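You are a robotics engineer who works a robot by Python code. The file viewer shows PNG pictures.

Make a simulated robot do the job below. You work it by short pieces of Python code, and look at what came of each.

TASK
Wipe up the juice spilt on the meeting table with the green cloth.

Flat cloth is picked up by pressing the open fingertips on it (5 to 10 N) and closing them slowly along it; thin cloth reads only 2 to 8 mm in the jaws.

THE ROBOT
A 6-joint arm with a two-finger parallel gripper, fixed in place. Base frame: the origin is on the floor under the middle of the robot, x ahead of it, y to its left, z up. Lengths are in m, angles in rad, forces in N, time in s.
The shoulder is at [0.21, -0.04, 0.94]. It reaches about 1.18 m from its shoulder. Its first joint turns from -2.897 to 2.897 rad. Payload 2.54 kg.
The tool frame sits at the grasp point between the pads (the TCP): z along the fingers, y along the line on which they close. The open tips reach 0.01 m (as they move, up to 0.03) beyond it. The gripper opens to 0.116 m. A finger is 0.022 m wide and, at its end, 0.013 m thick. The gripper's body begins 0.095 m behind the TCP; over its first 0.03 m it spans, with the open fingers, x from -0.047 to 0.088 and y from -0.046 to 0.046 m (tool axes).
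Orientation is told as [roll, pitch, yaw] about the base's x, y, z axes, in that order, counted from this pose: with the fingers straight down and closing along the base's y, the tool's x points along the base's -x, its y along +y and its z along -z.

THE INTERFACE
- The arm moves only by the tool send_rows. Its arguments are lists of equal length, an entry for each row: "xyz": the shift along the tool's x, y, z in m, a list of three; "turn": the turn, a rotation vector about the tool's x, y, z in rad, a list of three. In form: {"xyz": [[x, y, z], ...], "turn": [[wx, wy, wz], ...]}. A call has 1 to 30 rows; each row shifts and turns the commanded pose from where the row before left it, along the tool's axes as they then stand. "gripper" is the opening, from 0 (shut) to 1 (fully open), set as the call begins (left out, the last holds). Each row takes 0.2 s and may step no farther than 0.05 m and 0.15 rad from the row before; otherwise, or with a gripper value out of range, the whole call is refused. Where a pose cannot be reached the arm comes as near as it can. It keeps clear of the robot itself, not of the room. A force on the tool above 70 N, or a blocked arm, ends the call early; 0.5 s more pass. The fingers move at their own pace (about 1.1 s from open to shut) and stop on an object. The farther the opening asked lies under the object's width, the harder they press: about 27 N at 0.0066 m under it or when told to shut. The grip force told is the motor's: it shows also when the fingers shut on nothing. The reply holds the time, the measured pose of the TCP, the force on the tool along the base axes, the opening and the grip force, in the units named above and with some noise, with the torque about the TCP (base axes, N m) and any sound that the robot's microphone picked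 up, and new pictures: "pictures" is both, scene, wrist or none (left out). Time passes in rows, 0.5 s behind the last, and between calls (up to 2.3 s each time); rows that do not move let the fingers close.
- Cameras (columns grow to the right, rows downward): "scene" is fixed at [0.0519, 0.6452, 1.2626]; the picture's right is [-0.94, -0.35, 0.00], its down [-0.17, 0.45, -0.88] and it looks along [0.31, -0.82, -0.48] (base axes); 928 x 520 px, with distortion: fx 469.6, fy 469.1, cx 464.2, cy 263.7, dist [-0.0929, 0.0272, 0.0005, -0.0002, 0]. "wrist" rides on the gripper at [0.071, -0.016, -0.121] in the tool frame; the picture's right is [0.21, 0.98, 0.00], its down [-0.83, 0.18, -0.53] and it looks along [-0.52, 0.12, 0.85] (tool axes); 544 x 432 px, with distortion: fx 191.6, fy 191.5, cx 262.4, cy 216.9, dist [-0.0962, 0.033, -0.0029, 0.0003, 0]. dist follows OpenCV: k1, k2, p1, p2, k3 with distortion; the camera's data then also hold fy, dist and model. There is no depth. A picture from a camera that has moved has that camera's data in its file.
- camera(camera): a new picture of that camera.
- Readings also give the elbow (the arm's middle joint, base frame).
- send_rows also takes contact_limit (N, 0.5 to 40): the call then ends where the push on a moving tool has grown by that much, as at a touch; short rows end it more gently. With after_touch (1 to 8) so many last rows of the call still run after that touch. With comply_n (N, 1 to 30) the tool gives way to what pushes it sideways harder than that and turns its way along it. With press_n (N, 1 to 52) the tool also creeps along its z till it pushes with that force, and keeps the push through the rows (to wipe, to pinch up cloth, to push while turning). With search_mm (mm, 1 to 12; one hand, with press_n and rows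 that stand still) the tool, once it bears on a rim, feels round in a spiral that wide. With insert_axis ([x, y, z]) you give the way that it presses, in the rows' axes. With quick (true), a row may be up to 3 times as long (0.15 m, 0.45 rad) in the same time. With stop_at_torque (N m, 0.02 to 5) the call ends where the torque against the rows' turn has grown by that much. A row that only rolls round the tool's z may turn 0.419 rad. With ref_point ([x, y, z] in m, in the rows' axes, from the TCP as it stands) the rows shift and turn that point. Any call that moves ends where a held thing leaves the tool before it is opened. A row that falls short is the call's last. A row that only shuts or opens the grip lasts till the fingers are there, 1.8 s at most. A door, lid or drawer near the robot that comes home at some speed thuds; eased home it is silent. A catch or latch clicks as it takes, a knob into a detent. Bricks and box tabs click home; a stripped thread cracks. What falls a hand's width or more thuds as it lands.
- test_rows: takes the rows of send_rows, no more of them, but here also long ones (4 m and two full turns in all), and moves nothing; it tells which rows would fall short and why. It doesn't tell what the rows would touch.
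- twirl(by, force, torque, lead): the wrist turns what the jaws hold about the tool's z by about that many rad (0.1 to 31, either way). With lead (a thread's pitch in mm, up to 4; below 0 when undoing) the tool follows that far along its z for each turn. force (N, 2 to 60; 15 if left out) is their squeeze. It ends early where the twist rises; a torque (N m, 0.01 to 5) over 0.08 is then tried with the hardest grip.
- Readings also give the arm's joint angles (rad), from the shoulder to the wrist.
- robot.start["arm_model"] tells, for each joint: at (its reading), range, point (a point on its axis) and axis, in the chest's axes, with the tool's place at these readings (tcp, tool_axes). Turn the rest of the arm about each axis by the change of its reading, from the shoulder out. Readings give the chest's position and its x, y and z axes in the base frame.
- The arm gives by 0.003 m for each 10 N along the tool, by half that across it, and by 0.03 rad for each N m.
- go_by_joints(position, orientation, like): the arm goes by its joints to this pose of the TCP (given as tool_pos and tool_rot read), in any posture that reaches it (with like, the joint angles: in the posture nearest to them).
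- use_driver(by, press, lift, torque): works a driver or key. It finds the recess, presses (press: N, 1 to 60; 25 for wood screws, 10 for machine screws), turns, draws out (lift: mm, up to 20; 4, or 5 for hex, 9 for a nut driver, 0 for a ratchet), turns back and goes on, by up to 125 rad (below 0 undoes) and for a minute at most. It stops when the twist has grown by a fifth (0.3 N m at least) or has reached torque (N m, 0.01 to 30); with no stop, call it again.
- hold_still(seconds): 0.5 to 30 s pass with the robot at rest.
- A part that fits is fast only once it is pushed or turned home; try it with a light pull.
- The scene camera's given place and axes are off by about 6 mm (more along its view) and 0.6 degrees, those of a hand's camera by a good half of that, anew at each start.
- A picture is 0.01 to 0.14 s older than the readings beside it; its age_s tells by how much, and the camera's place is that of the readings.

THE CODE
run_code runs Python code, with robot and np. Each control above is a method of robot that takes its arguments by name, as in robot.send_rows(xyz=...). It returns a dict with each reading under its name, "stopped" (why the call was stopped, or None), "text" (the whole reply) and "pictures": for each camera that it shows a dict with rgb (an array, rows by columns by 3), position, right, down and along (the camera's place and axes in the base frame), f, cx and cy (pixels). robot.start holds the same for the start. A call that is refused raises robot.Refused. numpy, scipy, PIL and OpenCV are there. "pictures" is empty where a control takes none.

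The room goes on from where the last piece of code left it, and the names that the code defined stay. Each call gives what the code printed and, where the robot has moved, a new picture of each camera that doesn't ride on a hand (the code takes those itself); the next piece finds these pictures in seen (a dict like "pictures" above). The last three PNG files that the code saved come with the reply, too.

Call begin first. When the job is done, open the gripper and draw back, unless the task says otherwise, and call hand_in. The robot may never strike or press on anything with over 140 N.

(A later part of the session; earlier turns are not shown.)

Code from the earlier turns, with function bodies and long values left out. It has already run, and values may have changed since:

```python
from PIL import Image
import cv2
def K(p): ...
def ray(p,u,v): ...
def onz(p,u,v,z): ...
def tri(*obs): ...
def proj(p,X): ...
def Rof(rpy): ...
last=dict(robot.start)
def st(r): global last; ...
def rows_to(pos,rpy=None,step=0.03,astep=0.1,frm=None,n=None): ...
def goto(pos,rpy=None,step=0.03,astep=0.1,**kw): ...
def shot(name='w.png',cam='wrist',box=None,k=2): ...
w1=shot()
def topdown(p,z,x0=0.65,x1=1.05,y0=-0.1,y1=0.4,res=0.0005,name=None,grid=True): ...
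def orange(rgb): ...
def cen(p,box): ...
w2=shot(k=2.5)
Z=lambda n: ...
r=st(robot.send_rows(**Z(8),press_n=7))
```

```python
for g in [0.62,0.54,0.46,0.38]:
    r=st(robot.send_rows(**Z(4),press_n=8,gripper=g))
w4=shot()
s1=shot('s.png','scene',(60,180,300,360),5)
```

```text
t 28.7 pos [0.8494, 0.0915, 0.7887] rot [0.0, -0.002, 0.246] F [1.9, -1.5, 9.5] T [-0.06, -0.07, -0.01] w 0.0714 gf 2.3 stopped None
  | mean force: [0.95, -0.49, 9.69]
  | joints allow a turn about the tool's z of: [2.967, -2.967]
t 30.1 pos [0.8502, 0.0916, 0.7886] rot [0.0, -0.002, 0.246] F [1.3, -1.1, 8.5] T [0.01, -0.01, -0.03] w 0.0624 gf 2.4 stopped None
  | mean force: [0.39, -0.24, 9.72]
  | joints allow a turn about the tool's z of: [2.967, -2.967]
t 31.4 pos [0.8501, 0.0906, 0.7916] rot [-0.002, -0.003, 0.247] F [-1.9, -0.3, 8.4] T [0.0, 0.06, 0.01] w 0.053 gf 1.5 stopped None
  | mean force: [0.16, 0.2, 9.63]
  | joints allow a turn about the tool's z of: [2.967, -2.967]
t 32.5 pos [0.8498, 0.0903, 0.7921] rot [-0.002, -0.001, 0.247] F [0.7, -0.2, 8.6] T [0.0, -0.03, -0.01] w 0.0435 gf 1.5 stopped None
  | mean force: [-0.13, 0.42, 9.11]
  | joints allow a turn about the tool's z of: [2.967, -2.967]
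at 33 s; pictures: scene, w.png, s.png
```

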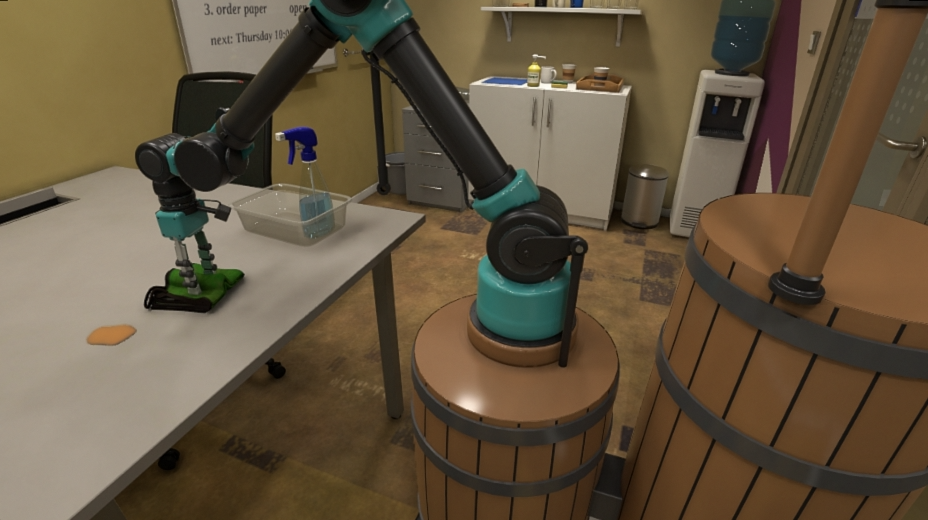

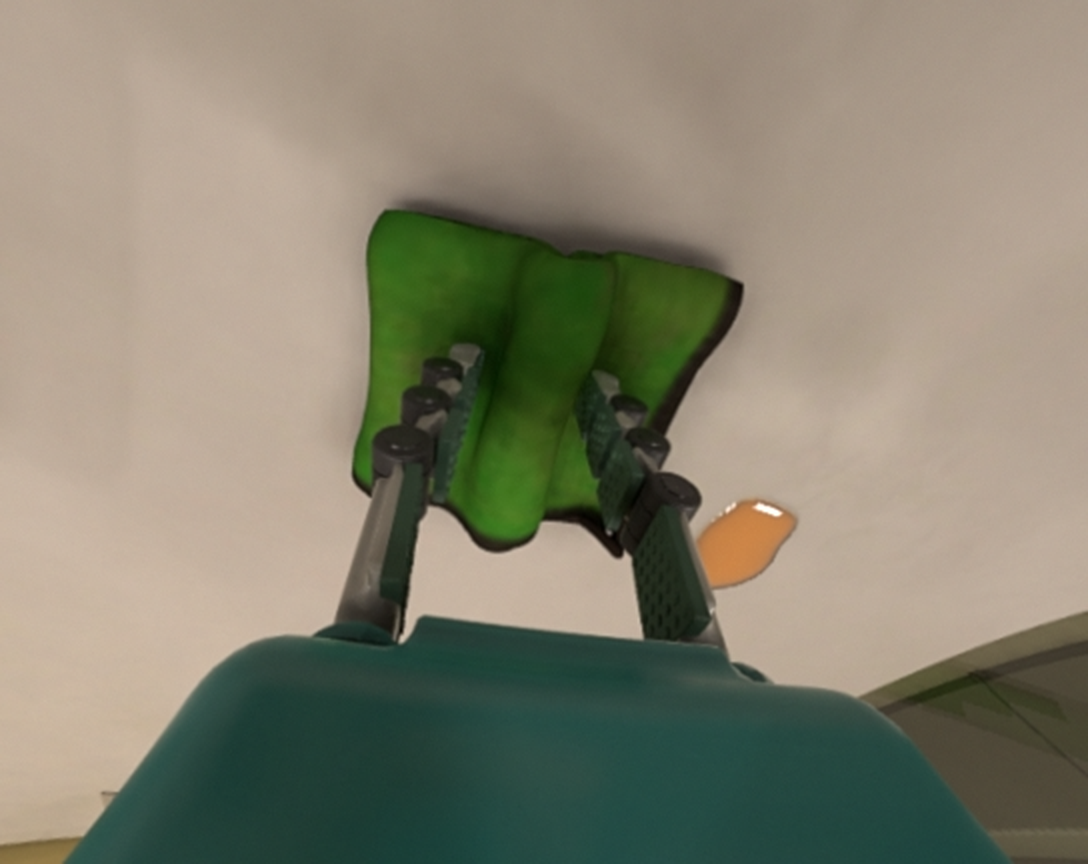

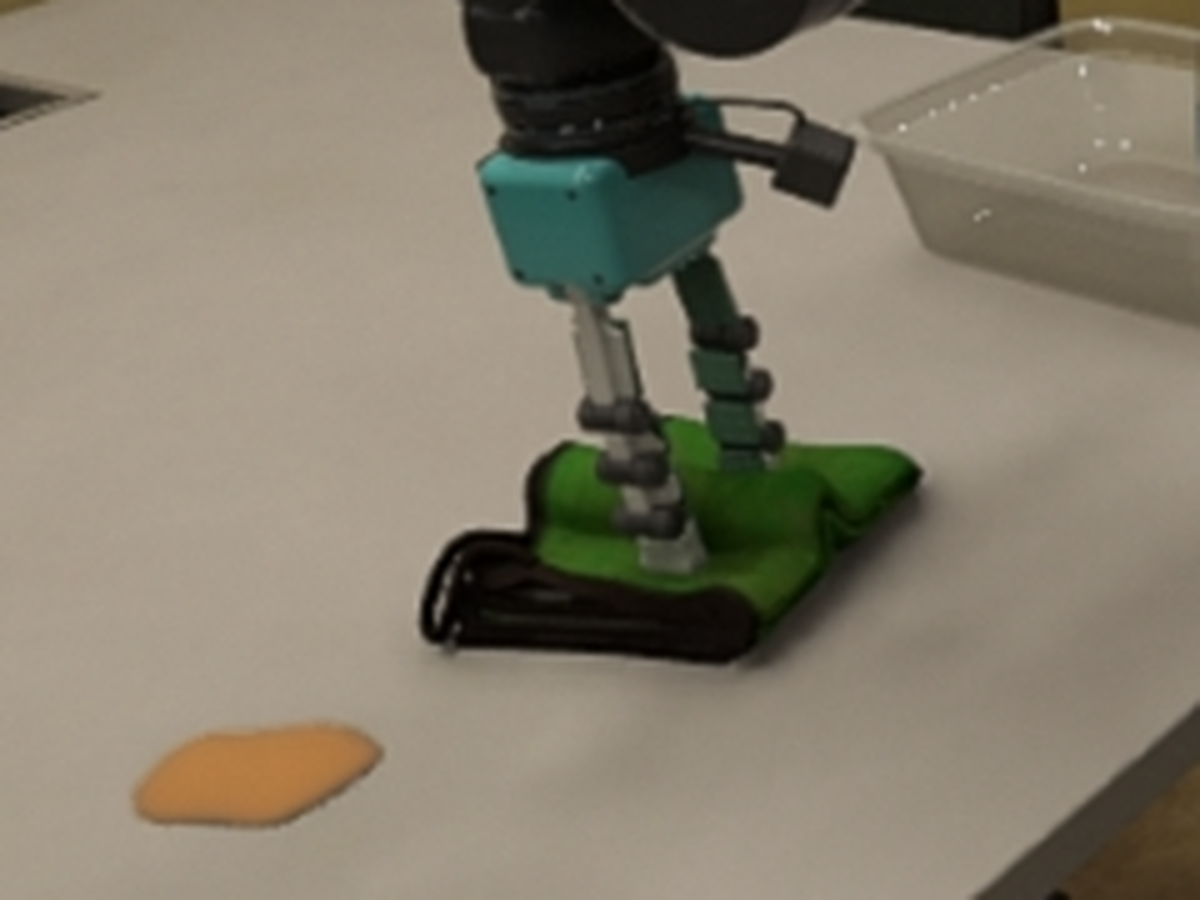

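```python
for g in [0.30,0.22,0.14,0.06,0.0]:
    r=st(robot.send_rows(**Z(4),press_n=8,gripper=g))
w4=shot()
s1=shot('s.png','scene',(60,180,300,360),5)
```

```text
t 33.9 pos [0.8506, 0.0912, 0.7925] rot [-0.002, -0.001, 0.247] F [1.4, 0.1, 7.9] T [0.01, -0.03, 0.01] w 0.0346 gf 3.0 stopped None
  | mean force: [1.26, 0.0, 8.7]
  | joints allow a turn about the tool's z of: [2.967, -2.967]
t 35.3 pos [0.849, 0.0913, 0.7928] rot [-0.002, -0.003, 0.249] F [0.3, 0.0, 7.5] T [0.02, -0.02, 0.01] w 0.0278 gf 6.8 stopped None
  | mean force: [0.44, 0.11, 7.75]
  | joints allow a turn about the tool's z of: [2.967, -2.967]
t 36.7 pos [0.8493, 0.0911, 0.7929] rot [0.003, 0.001, 0.249] F [0.6, 1.0, 9.9] T [0.05, -0.04, -0.01] w 0.0211 gf 22.0 stopped None
  | mean force: [-0.07, 0.64, 8.44]
  | joints allow a turn about the tool's z of: [2.967, -2.967]
t 37.7 pos [0.8486, 0.0915, 0.7931] rot [0.003, 0.002, 0.249] F [0.1, 0.4, 8.9] T [0.06, 0.02, 0.0] w 0.0206 gf 25.2 stopped None
  | mean force: [0.41, 0.81, 8.61]
  | joints allow a turn about the tool's z of: [2.967, -2.967]
t 38.8 pos [0.8486, 0.0915, 0.7931] rot [0.003, 0.002, 0.249] F [0.6, 1.2, 8.9] T [0.0, 0.0, 0.03] w 0.0206 gf 25.0 stopped None
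  | mean force: [0.68, 0.67, 8.58]
  | joints allow a turn about the tool's z of: [2.967, -2.967]
at 39 s; pictures: scene, w.png, s.png
```

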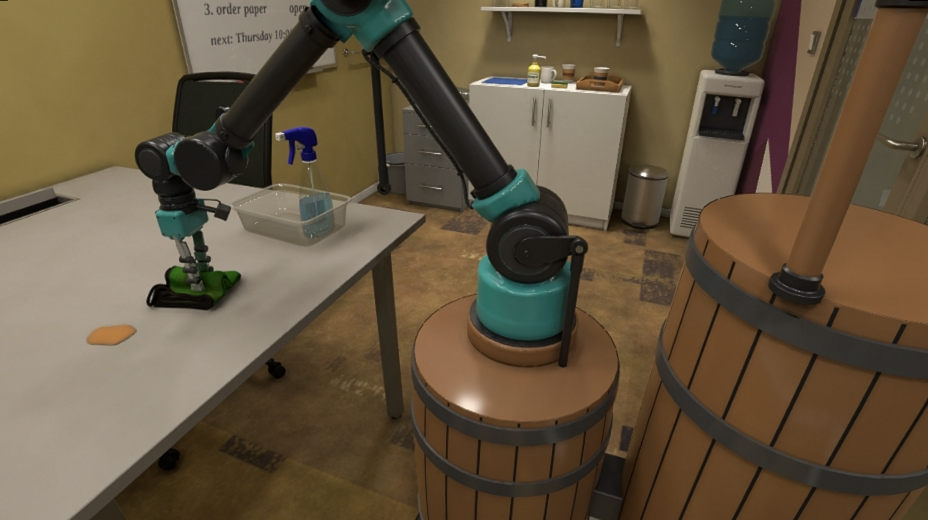

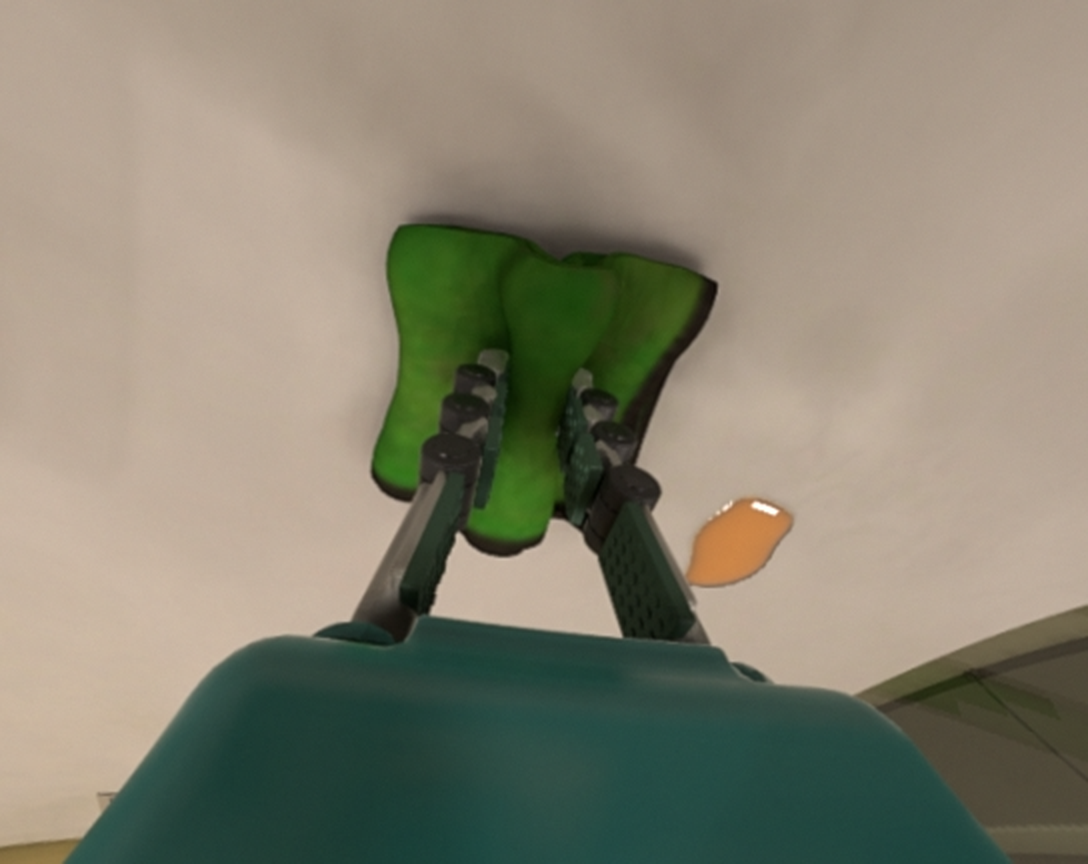

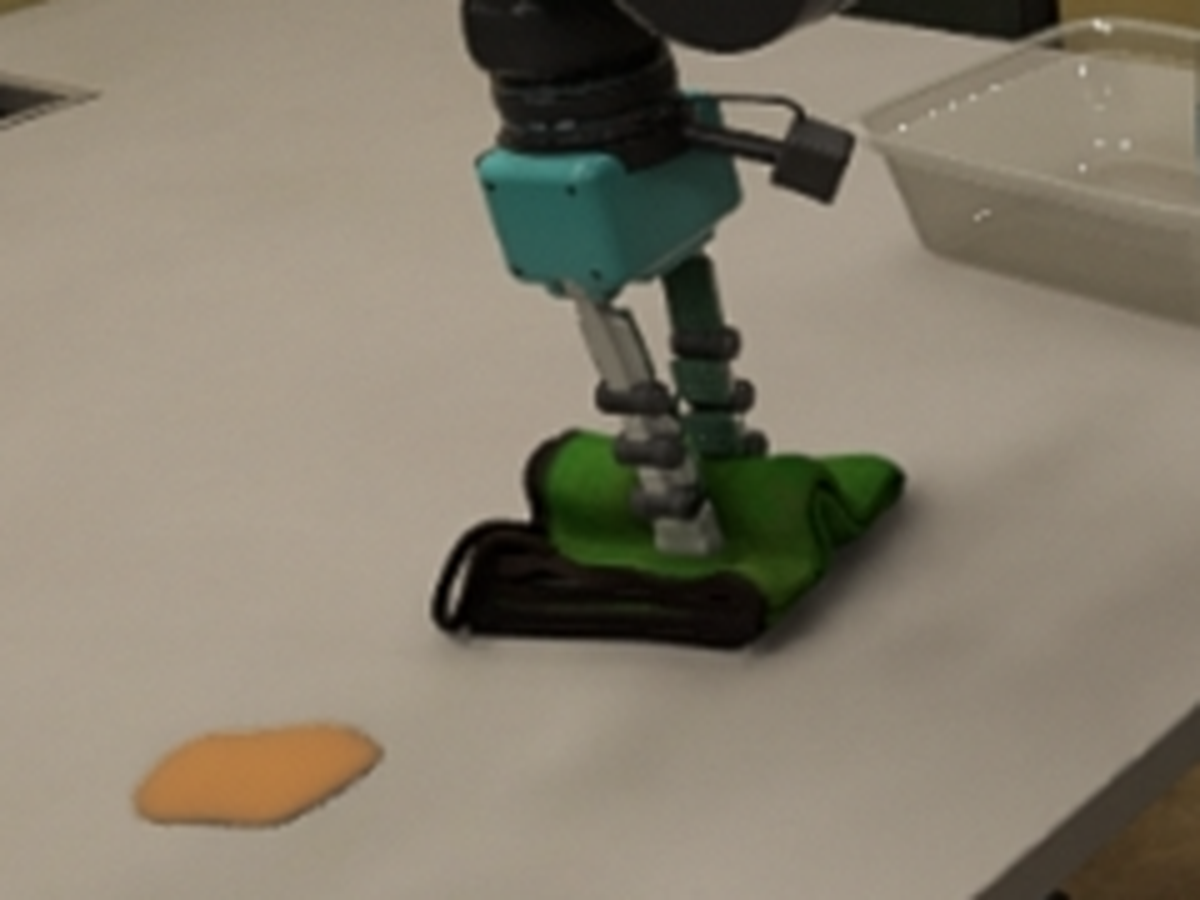

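```python
grasp_pose=(list(last['tool_pos']),list(last['tool_rot']))
goto([0.849,0.091,0.823],[0,0,0.25],step=0.005)
w4=shot()
s1=shot('s.png','scene',(60,180,300,360),5)
```

```text
t 43.2 pos [0.8502, 0.092, 0.8216] rot [0.003, 0.002, 0.249] F [-0.4, -0.1, -0.4] T [0.04, 0.0, 0.05] w 0.0192 gf 21.6 stopped None
  | joints allow a turn about the tool's z of: [2.967, -2.967]
at 44 s; pictures: scene, w.png, s.png
```

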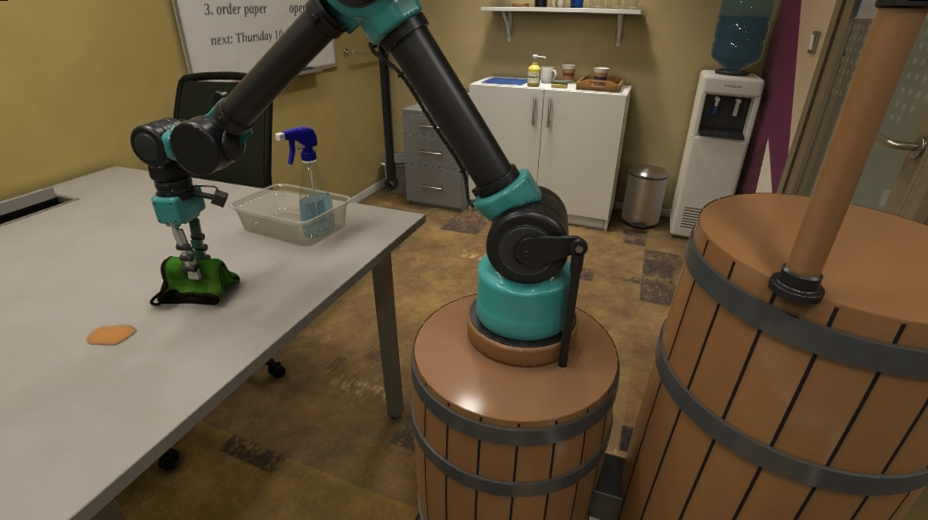

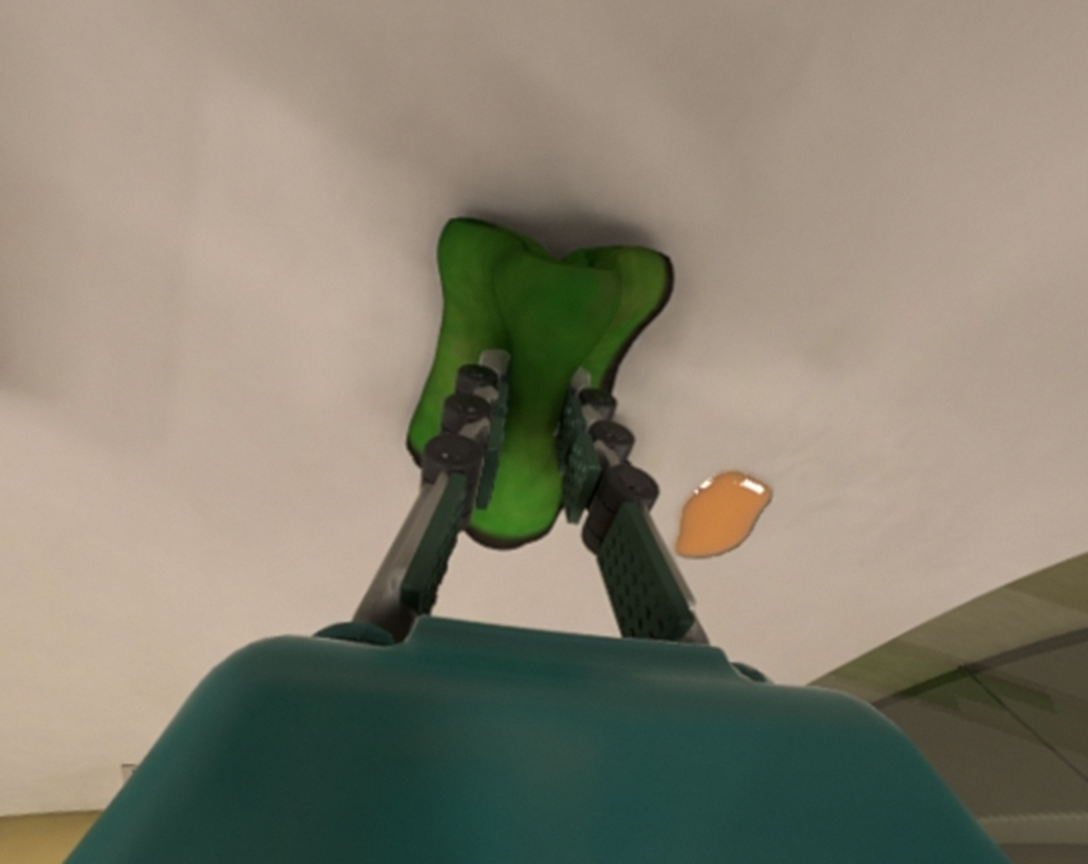

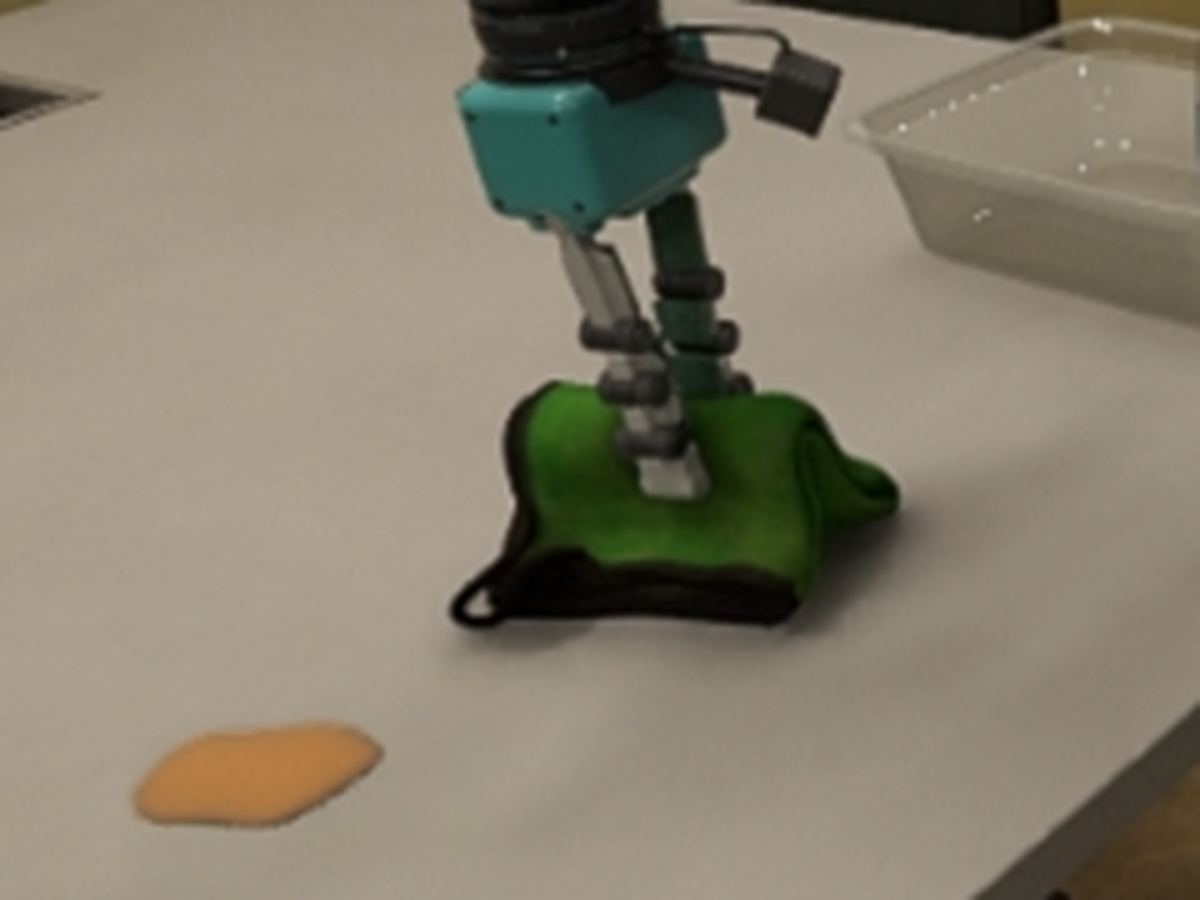

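```python
raw,X,Y=topdown(w1,0.751,grid=False);m=orange(raw)&(Y>0.2)
print('puddle',X[m].mean(),Y[m].mean(),X[m].min(),X[m].max(),Y[m].min(),Y[m].max(),m.sum()*0.25e-6)
goto([0.85,0.091,0.797],[0,0,0.25],step=0.004)
st(robot.send_rows(**Z(5),press_n=5))
def slide(pts,v=0.04,press=5,yaw=None):
    # pts: base xy waypoints; rows in the tool's plane
    P=np.array(last['tool_pos'][:2]);R=Rof([0,0,last['tool_rot'][2]])
    rows=[]
    for q in pts:
        d=np.array(q)-P;n=max(1,int(np.ceil(np.linalg.norm(d)/(v*0.2))))
        rows+=[(R.T@np.r_[d/n,0]).tolist()]*n;P=np.array(q)
    for i in range(0,len(rows),30):
        rr=rows[i:i+30]
        r=st(robot.send_rows(xyz=rr,turn=[[0,0,0]]*len(rr),press_n=press))
        if r['stopped']:break
slide([(0.915,0.16)],v=0.04,press=4)
w4=shot()
s1=shot('s.png','scene',(20,200,260,380),5)
```

```text
puddle 0.8944415081748587 0.2683105772439105 0.8565000000000214 0.9355000000000127 0.23599999999999988 0.30049999999999993 0.00374625
t 45.2 pos [0.8495, 0.0899, 0.7977] rot [-0.006, -0.008, 0.251] F [0.5, -1.2, 5.8] T [0.01, -0.02, 0.01] w 0.0188 gf 21.4 stopped None
  | joints allow a turn about the tool's z of: [2.967, -2.967]
t 46.3 pos [0.8495, 0.0899, 0.7979] rot [-0.006, -0.008, 0.251] F [1.3, -1.9, 4.2] T [0.0, -0.01, 0.0] w 0.0188 gf 21.1 stopped None
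  | mean force: [0.23, -0.6, 4.91]
  | joints allow a turn about the tool's z of: [2.967, -2.967]
t 49.1 pos [0.9147, 0.1592, 0.7972] rot [-0.007, -0.004, 0.249] F [-0.1, -0.9, 3.6] T [-0.02, 0.04, 0.06] w 0.019 gf 21.4 stopped None
  | joints allow a turn about the tool's z of: [2.967, -2.967]
at 49 s; pictures: scene, w.png, s.png
```

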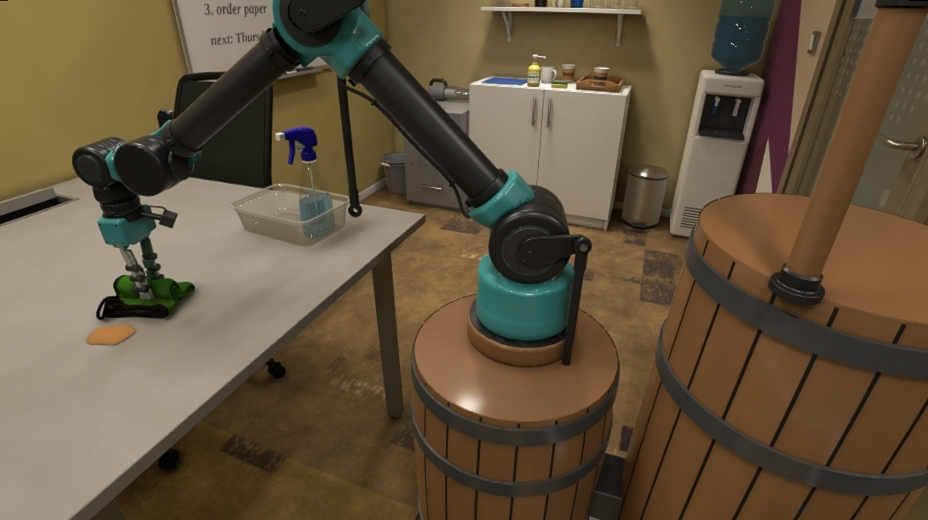

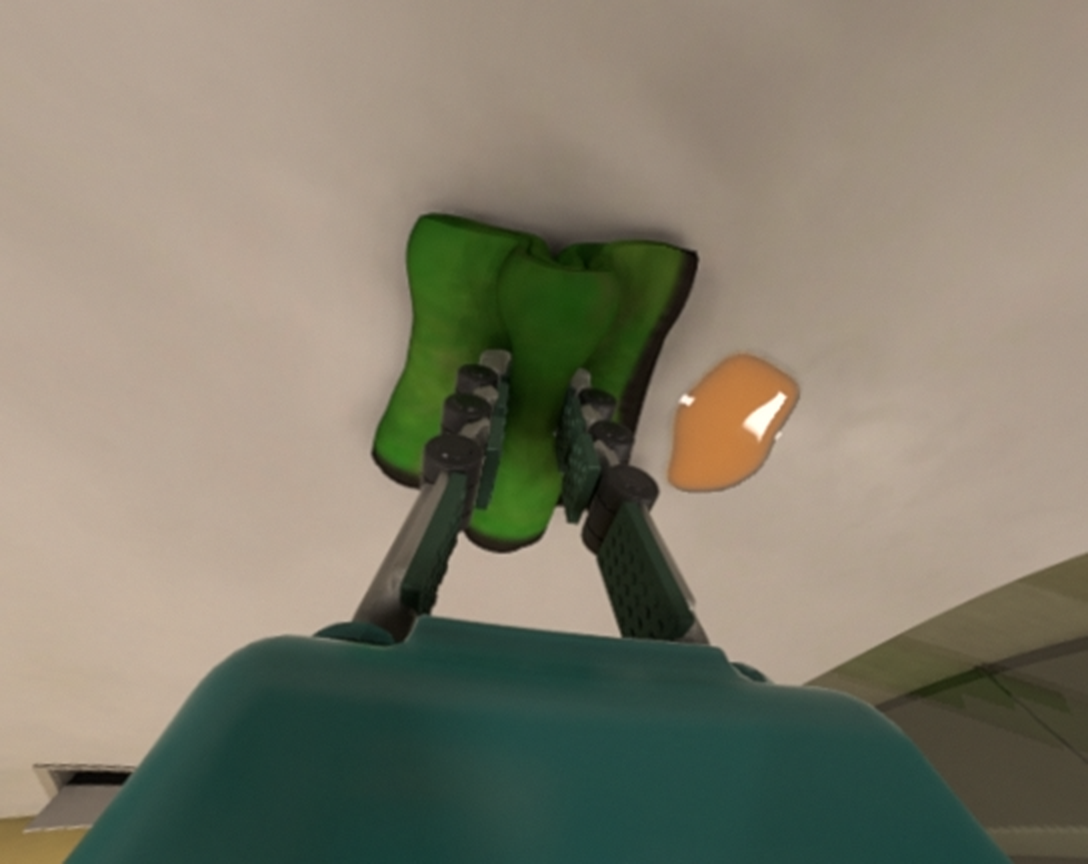

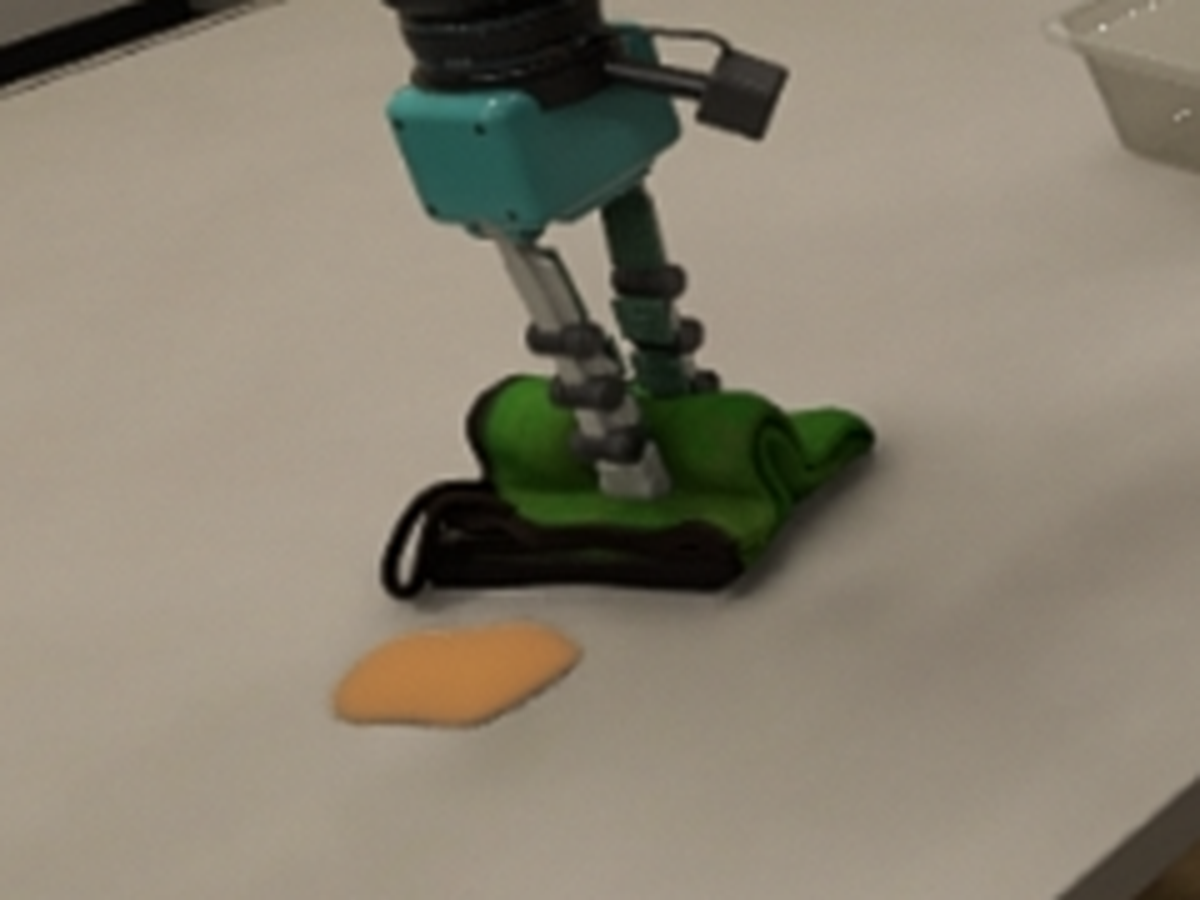

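```python
slide([(0.905,0.225)],v=0.015,press=6)
w4=shot()
s1=shot('s.png','scene',(20,200,260,380),5)
```

```text
t 54.1 pos [0.904, 0.2268, 0.7972] rot [-0.009, -0.008, 0.248] F [0.3, -1.9, 4.9] T [-0.11, 0.02, 0.02] w 0.019 gf 21.9 stopped None
  | joints allow a turn about the tool's z of: [2.793, -3.142]
at 54 s; pictures: scene, w.png, s.png
```

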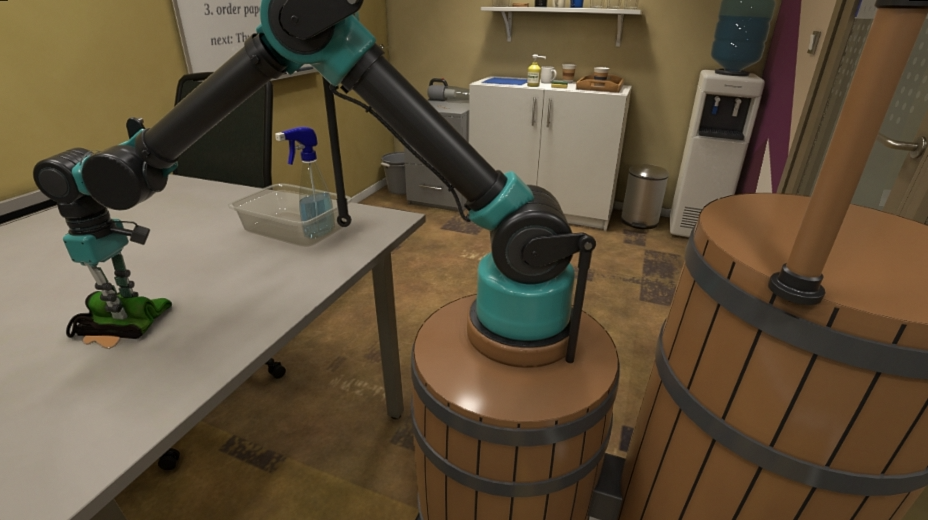

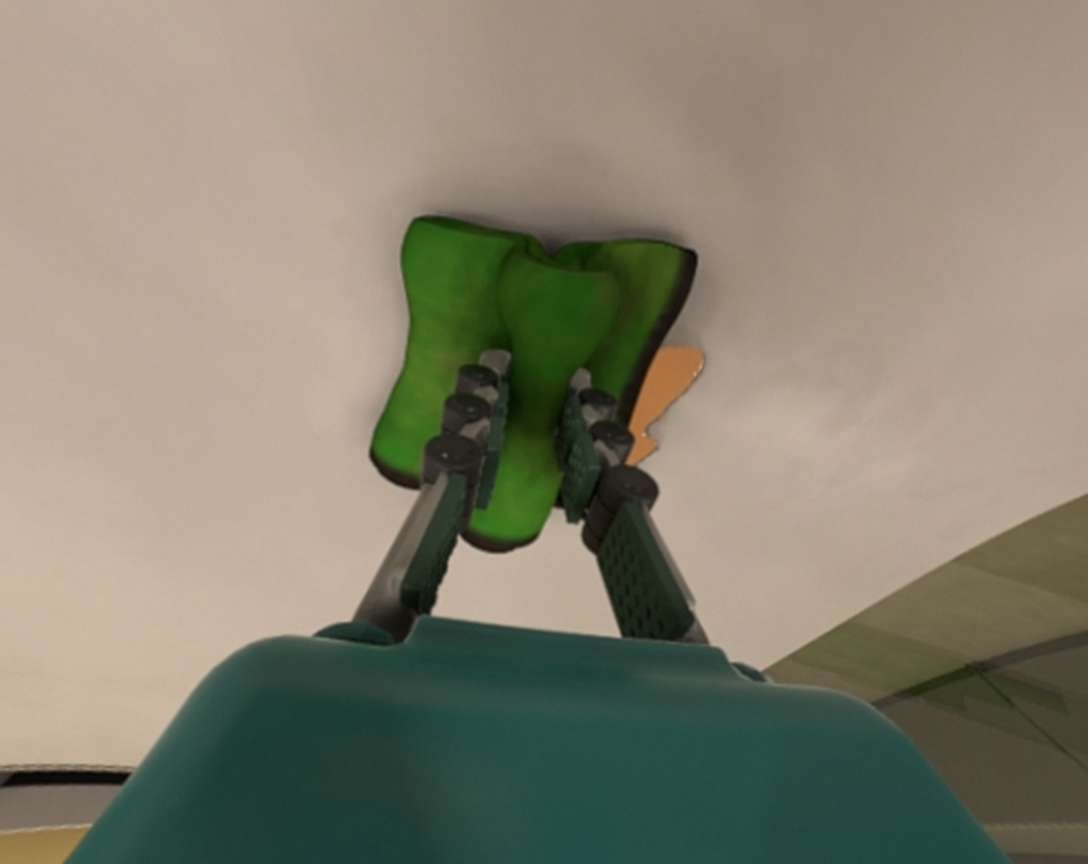

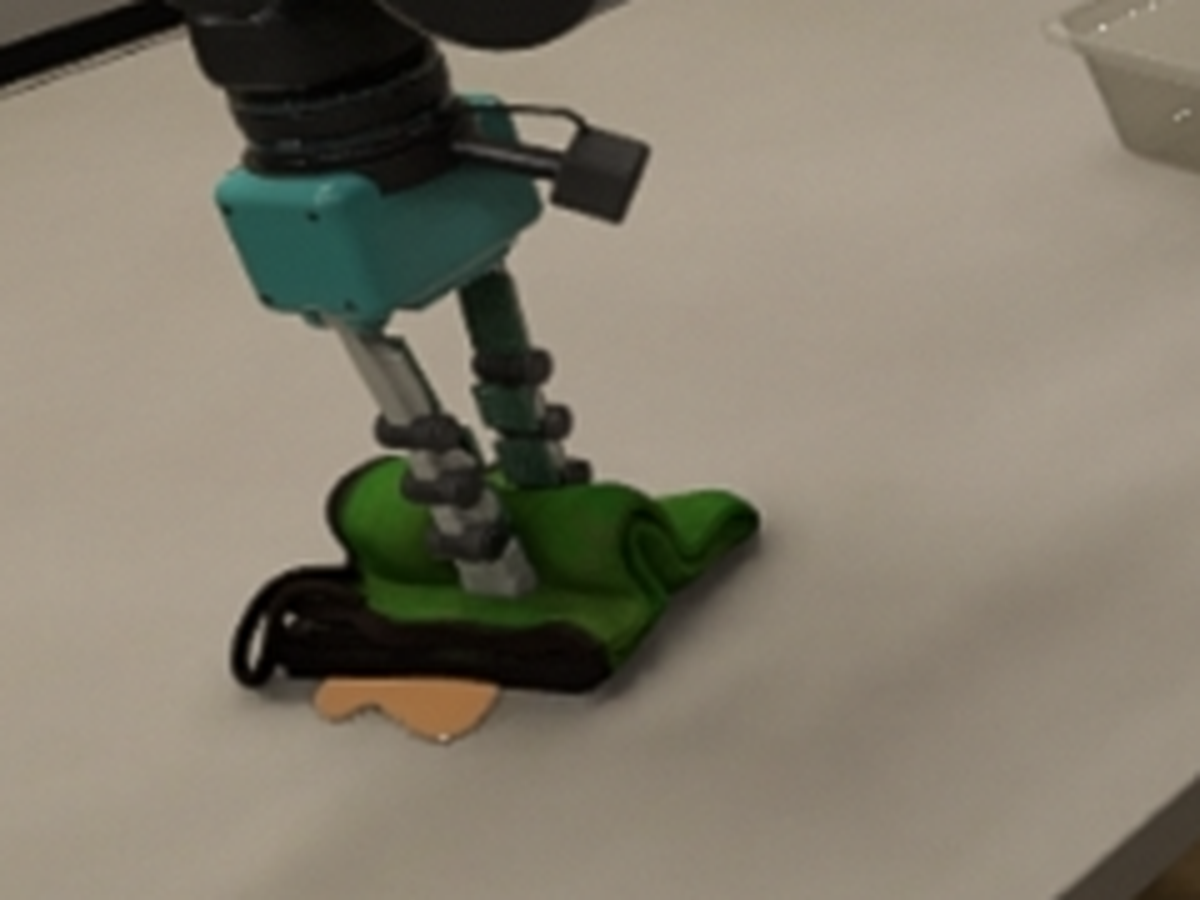

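```python
st(robot.hold_still(seconds=4))
s1=shot('s0.png','scene',(20,200,260,380),4)
slide([(0.895,0.275)],v=0.01,press=6)
st(robot.hold_still(seconds=3))
w4=shot()
s1=shot('s.png','scene',(0,220,240,400),4)
```

```text
t 58.1 pos [0.904, 0.2268, 0.7972] rot [-0.007, -0.008, 0.248] F [0.4, -1.9, 4.3] T [-0.11, 0.01, 0.03] w 0.019 gf 21.5 stopped None
  | mean force: [0.48, -2.06, 5.59]
t 63.5 pos [0.8958, 0.2748, 0.7968] rot [-0.009, -0.008, 0.248] F [2.3, -2.5, 6.4] T [-0.11, -0.04, 0.05] w 0.019 gf 21.8 stopped None
  | joints allow a turn about the tool's z of: [2.793, -3.142]
t 66.5 pos [0.8958, 0.2749, 0.7968] rot [-0.009, -0.008, 0.248] F [1.5, -2.8, 8.0] T [-0.11, -0.07, -0.01] w 0.019 gf 21.1 stopped None
  | mean force: [1.43, -2.36, 6.65]
at 67 s; pictures: scene, s0.png, w.png, s.png
```

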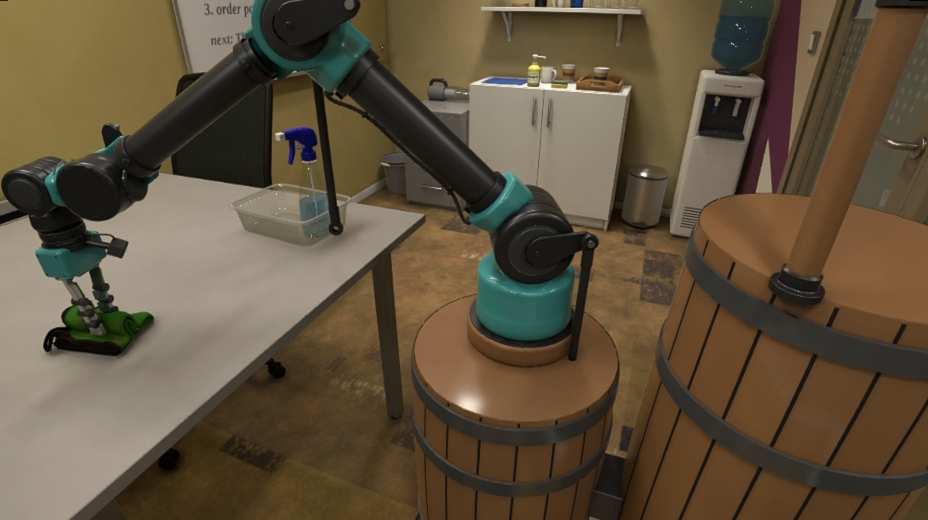

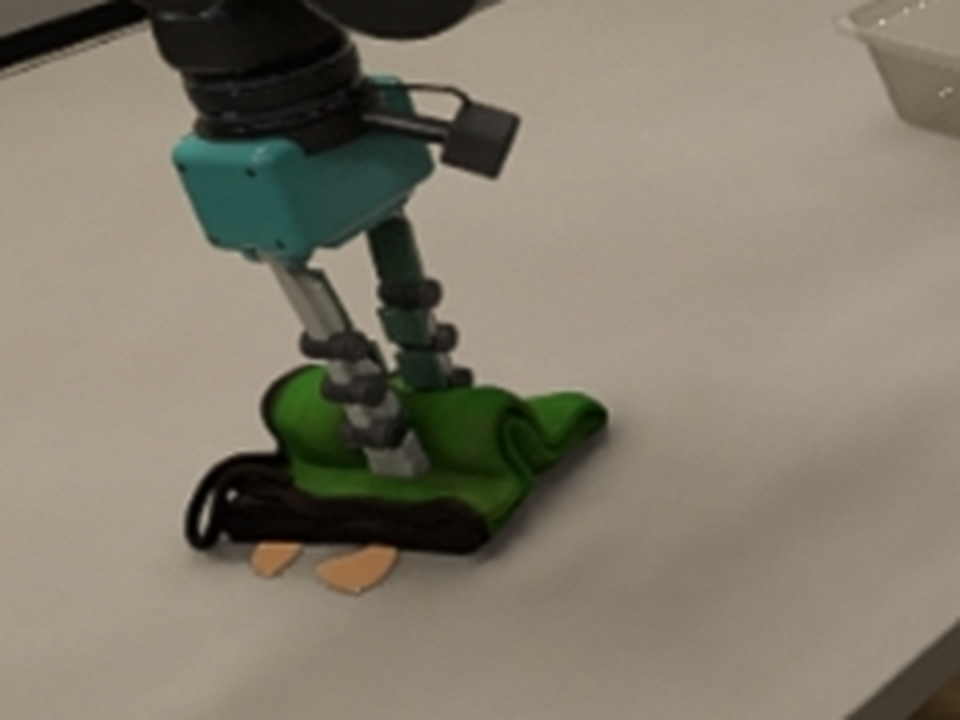

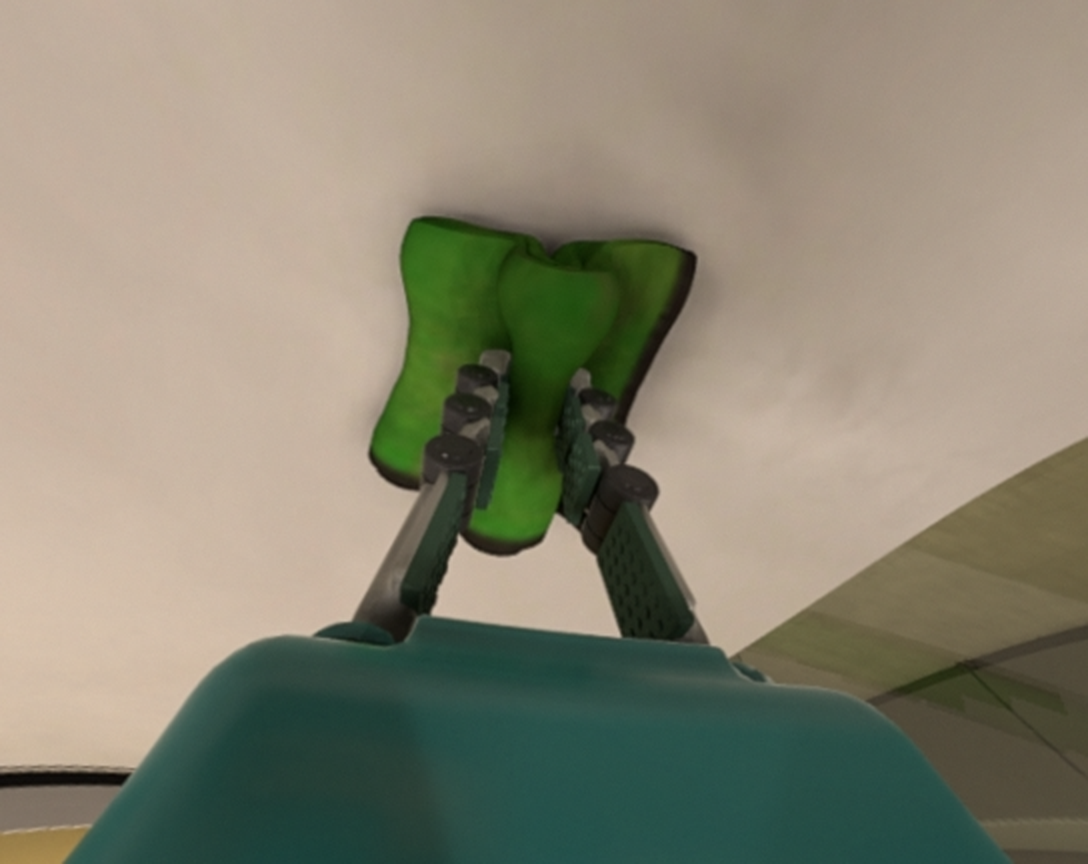

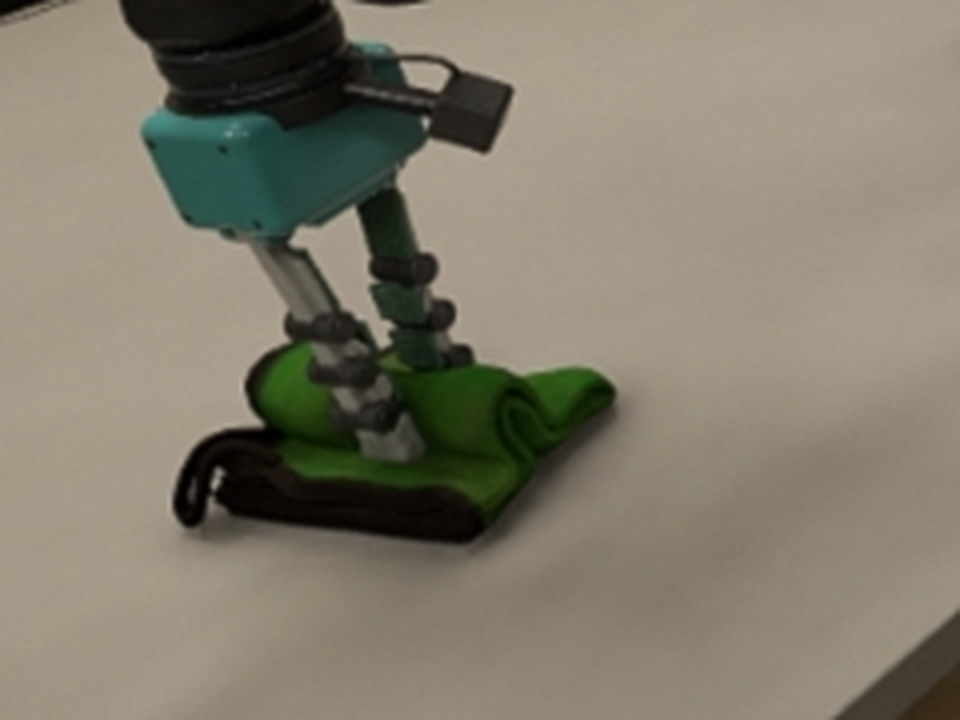

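```python
slide([(0.885,0.32)],v=0.01,press=6)
st(robot.hold_still(seconds=2))
slide([(0.870,0.385)],v=0.012,press=6)
w4=shot()
s1=shot('s.png','scene',(0,260,240,440),5)
```

```text
t 71.8 pos [0.8852, 0.319, 0.7967] rot [-0.01, -0.006, 0.251] F [-0.5, -2.6, 5.3] T [-0.1, 0.02, 0.01] w 0.019 gf 21.4 stopped None
  | joints allow a turn about the tool's z of: [2.618, -3.142]
t 73.8 pos [0.8851, 0.3191, 0.7967] rot [-0.01, -0.006, 0.251] F [-0.5, -3.0, 5.1] T [-0.08, 0.04, 0.02] w 0.019 gf 21.5 stopped None
  | mean force: [0.37, -2.25, 5.24]
t 80.0 pos [0.8711, 0.3848, 0.7971] rot [-0.01, -0.006, 0.249] F [0.3, -2.4, 7.2] T [-0.13, -0.01, 0.04] w 0.019 gf 21.6 stopped None
  | joints allow a turn about the tool's z of: [2.618, -3.316]
at 80 s; pictures: scene, w.png, s.png
```

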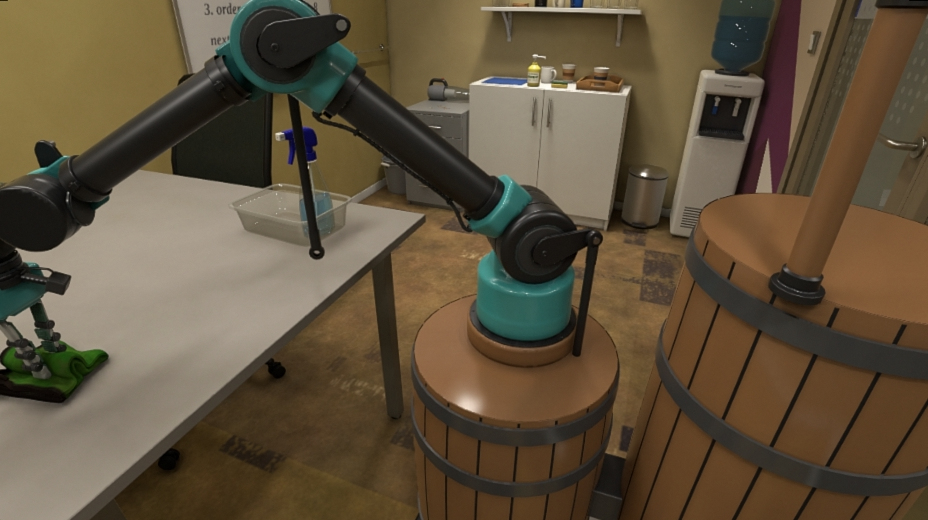

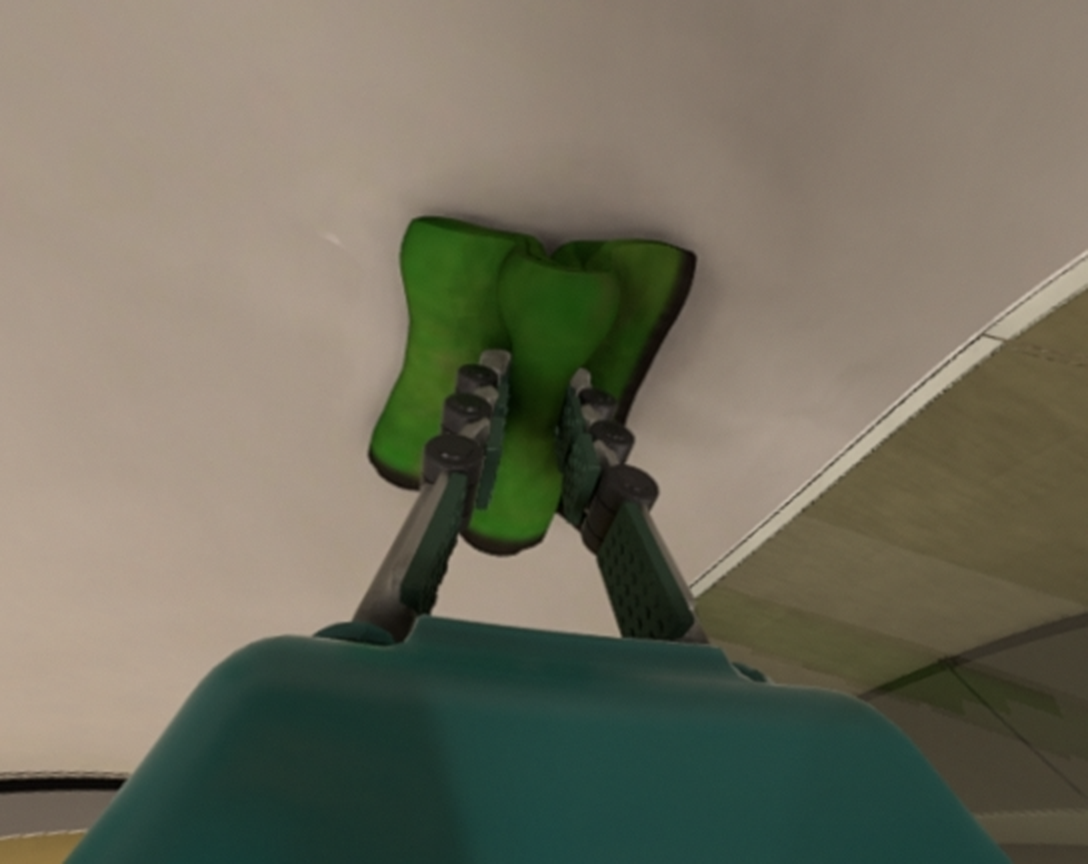

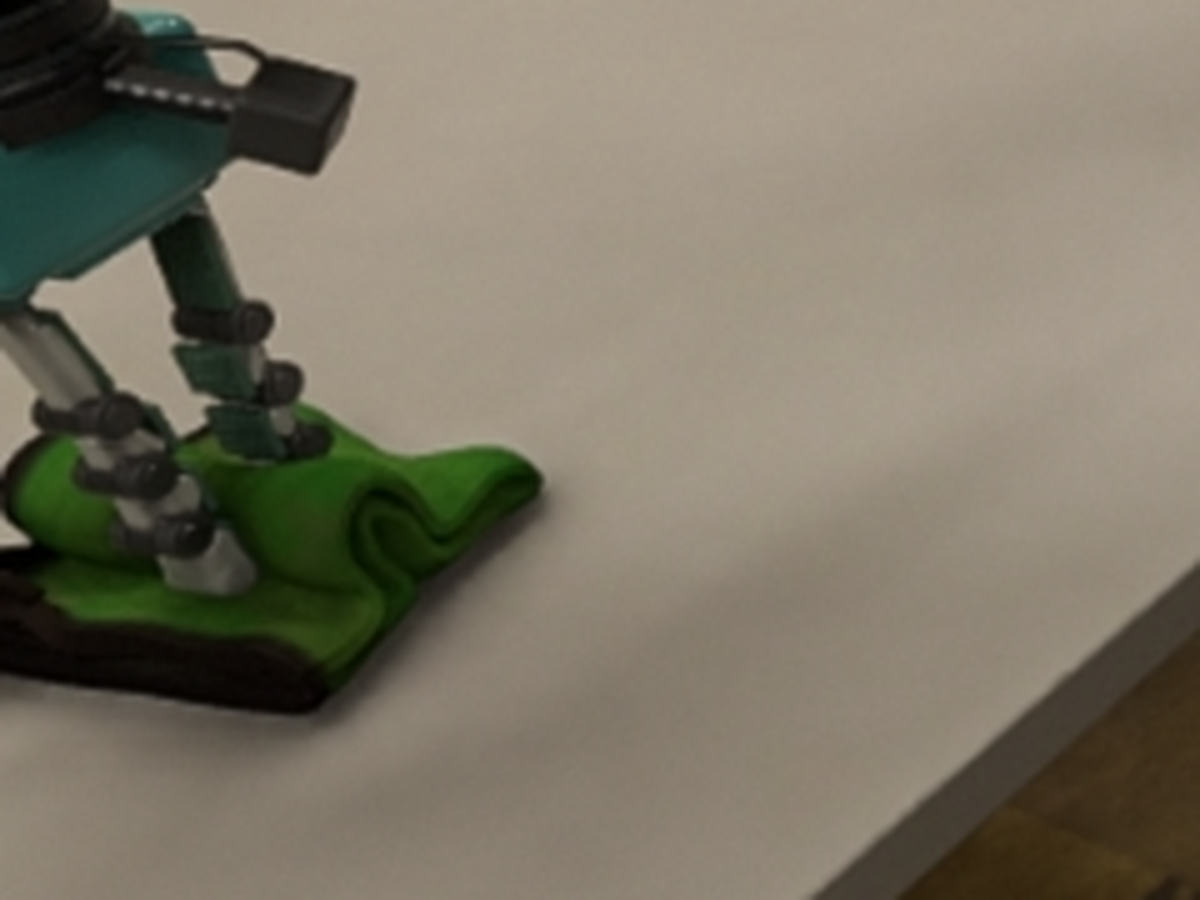

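```python
print('speck',onz(w4,166,119,0.75))
def enh(p,name,box=(0.7,1.08,0.05,0.52)):
    raw,X,Y=topdown(p,0.75,*box,res=0.0006,grid=False)
    a=raw.astype('f4');a=cv2.GaussianBlur(a,(0,0),1.5)
    L=a.mean(2);hp=L-cv2.GaussianBlur(L,(0,0),25)
    c=(a[...,0]-a[...,2])/(L+5);c=c-np.median(c)
    o=np.hstack([np.clip(128+hp*12,0,255),np.clip(128+c*900,0,255)]).astype('u1')
    o=np.hstack([raw,np.dstack([o]*3)])
    Image.fromarray(o).save(name)
enh(w4,'e0.png')
goto([0.871,0.385,0.88],[0,0,0.25],step=0.01)
w5=shot()
enh(w5,'e1.png')
```

```text
speck [0.8524 0.2871 0.75  ]
t 82.9 pos [0.8693, 0.3848, 0.8771] rot [0.002, -0.003, 0.25] F [0.6, -1.2, 0.0] T [-0.01, 0.0, 0.0] w 0.019 gf 21.8 stopped None
  | joints allow a turn about the tool's z of: [2.618, -3.316]
at 83 s; pictures: scene, w.png
```

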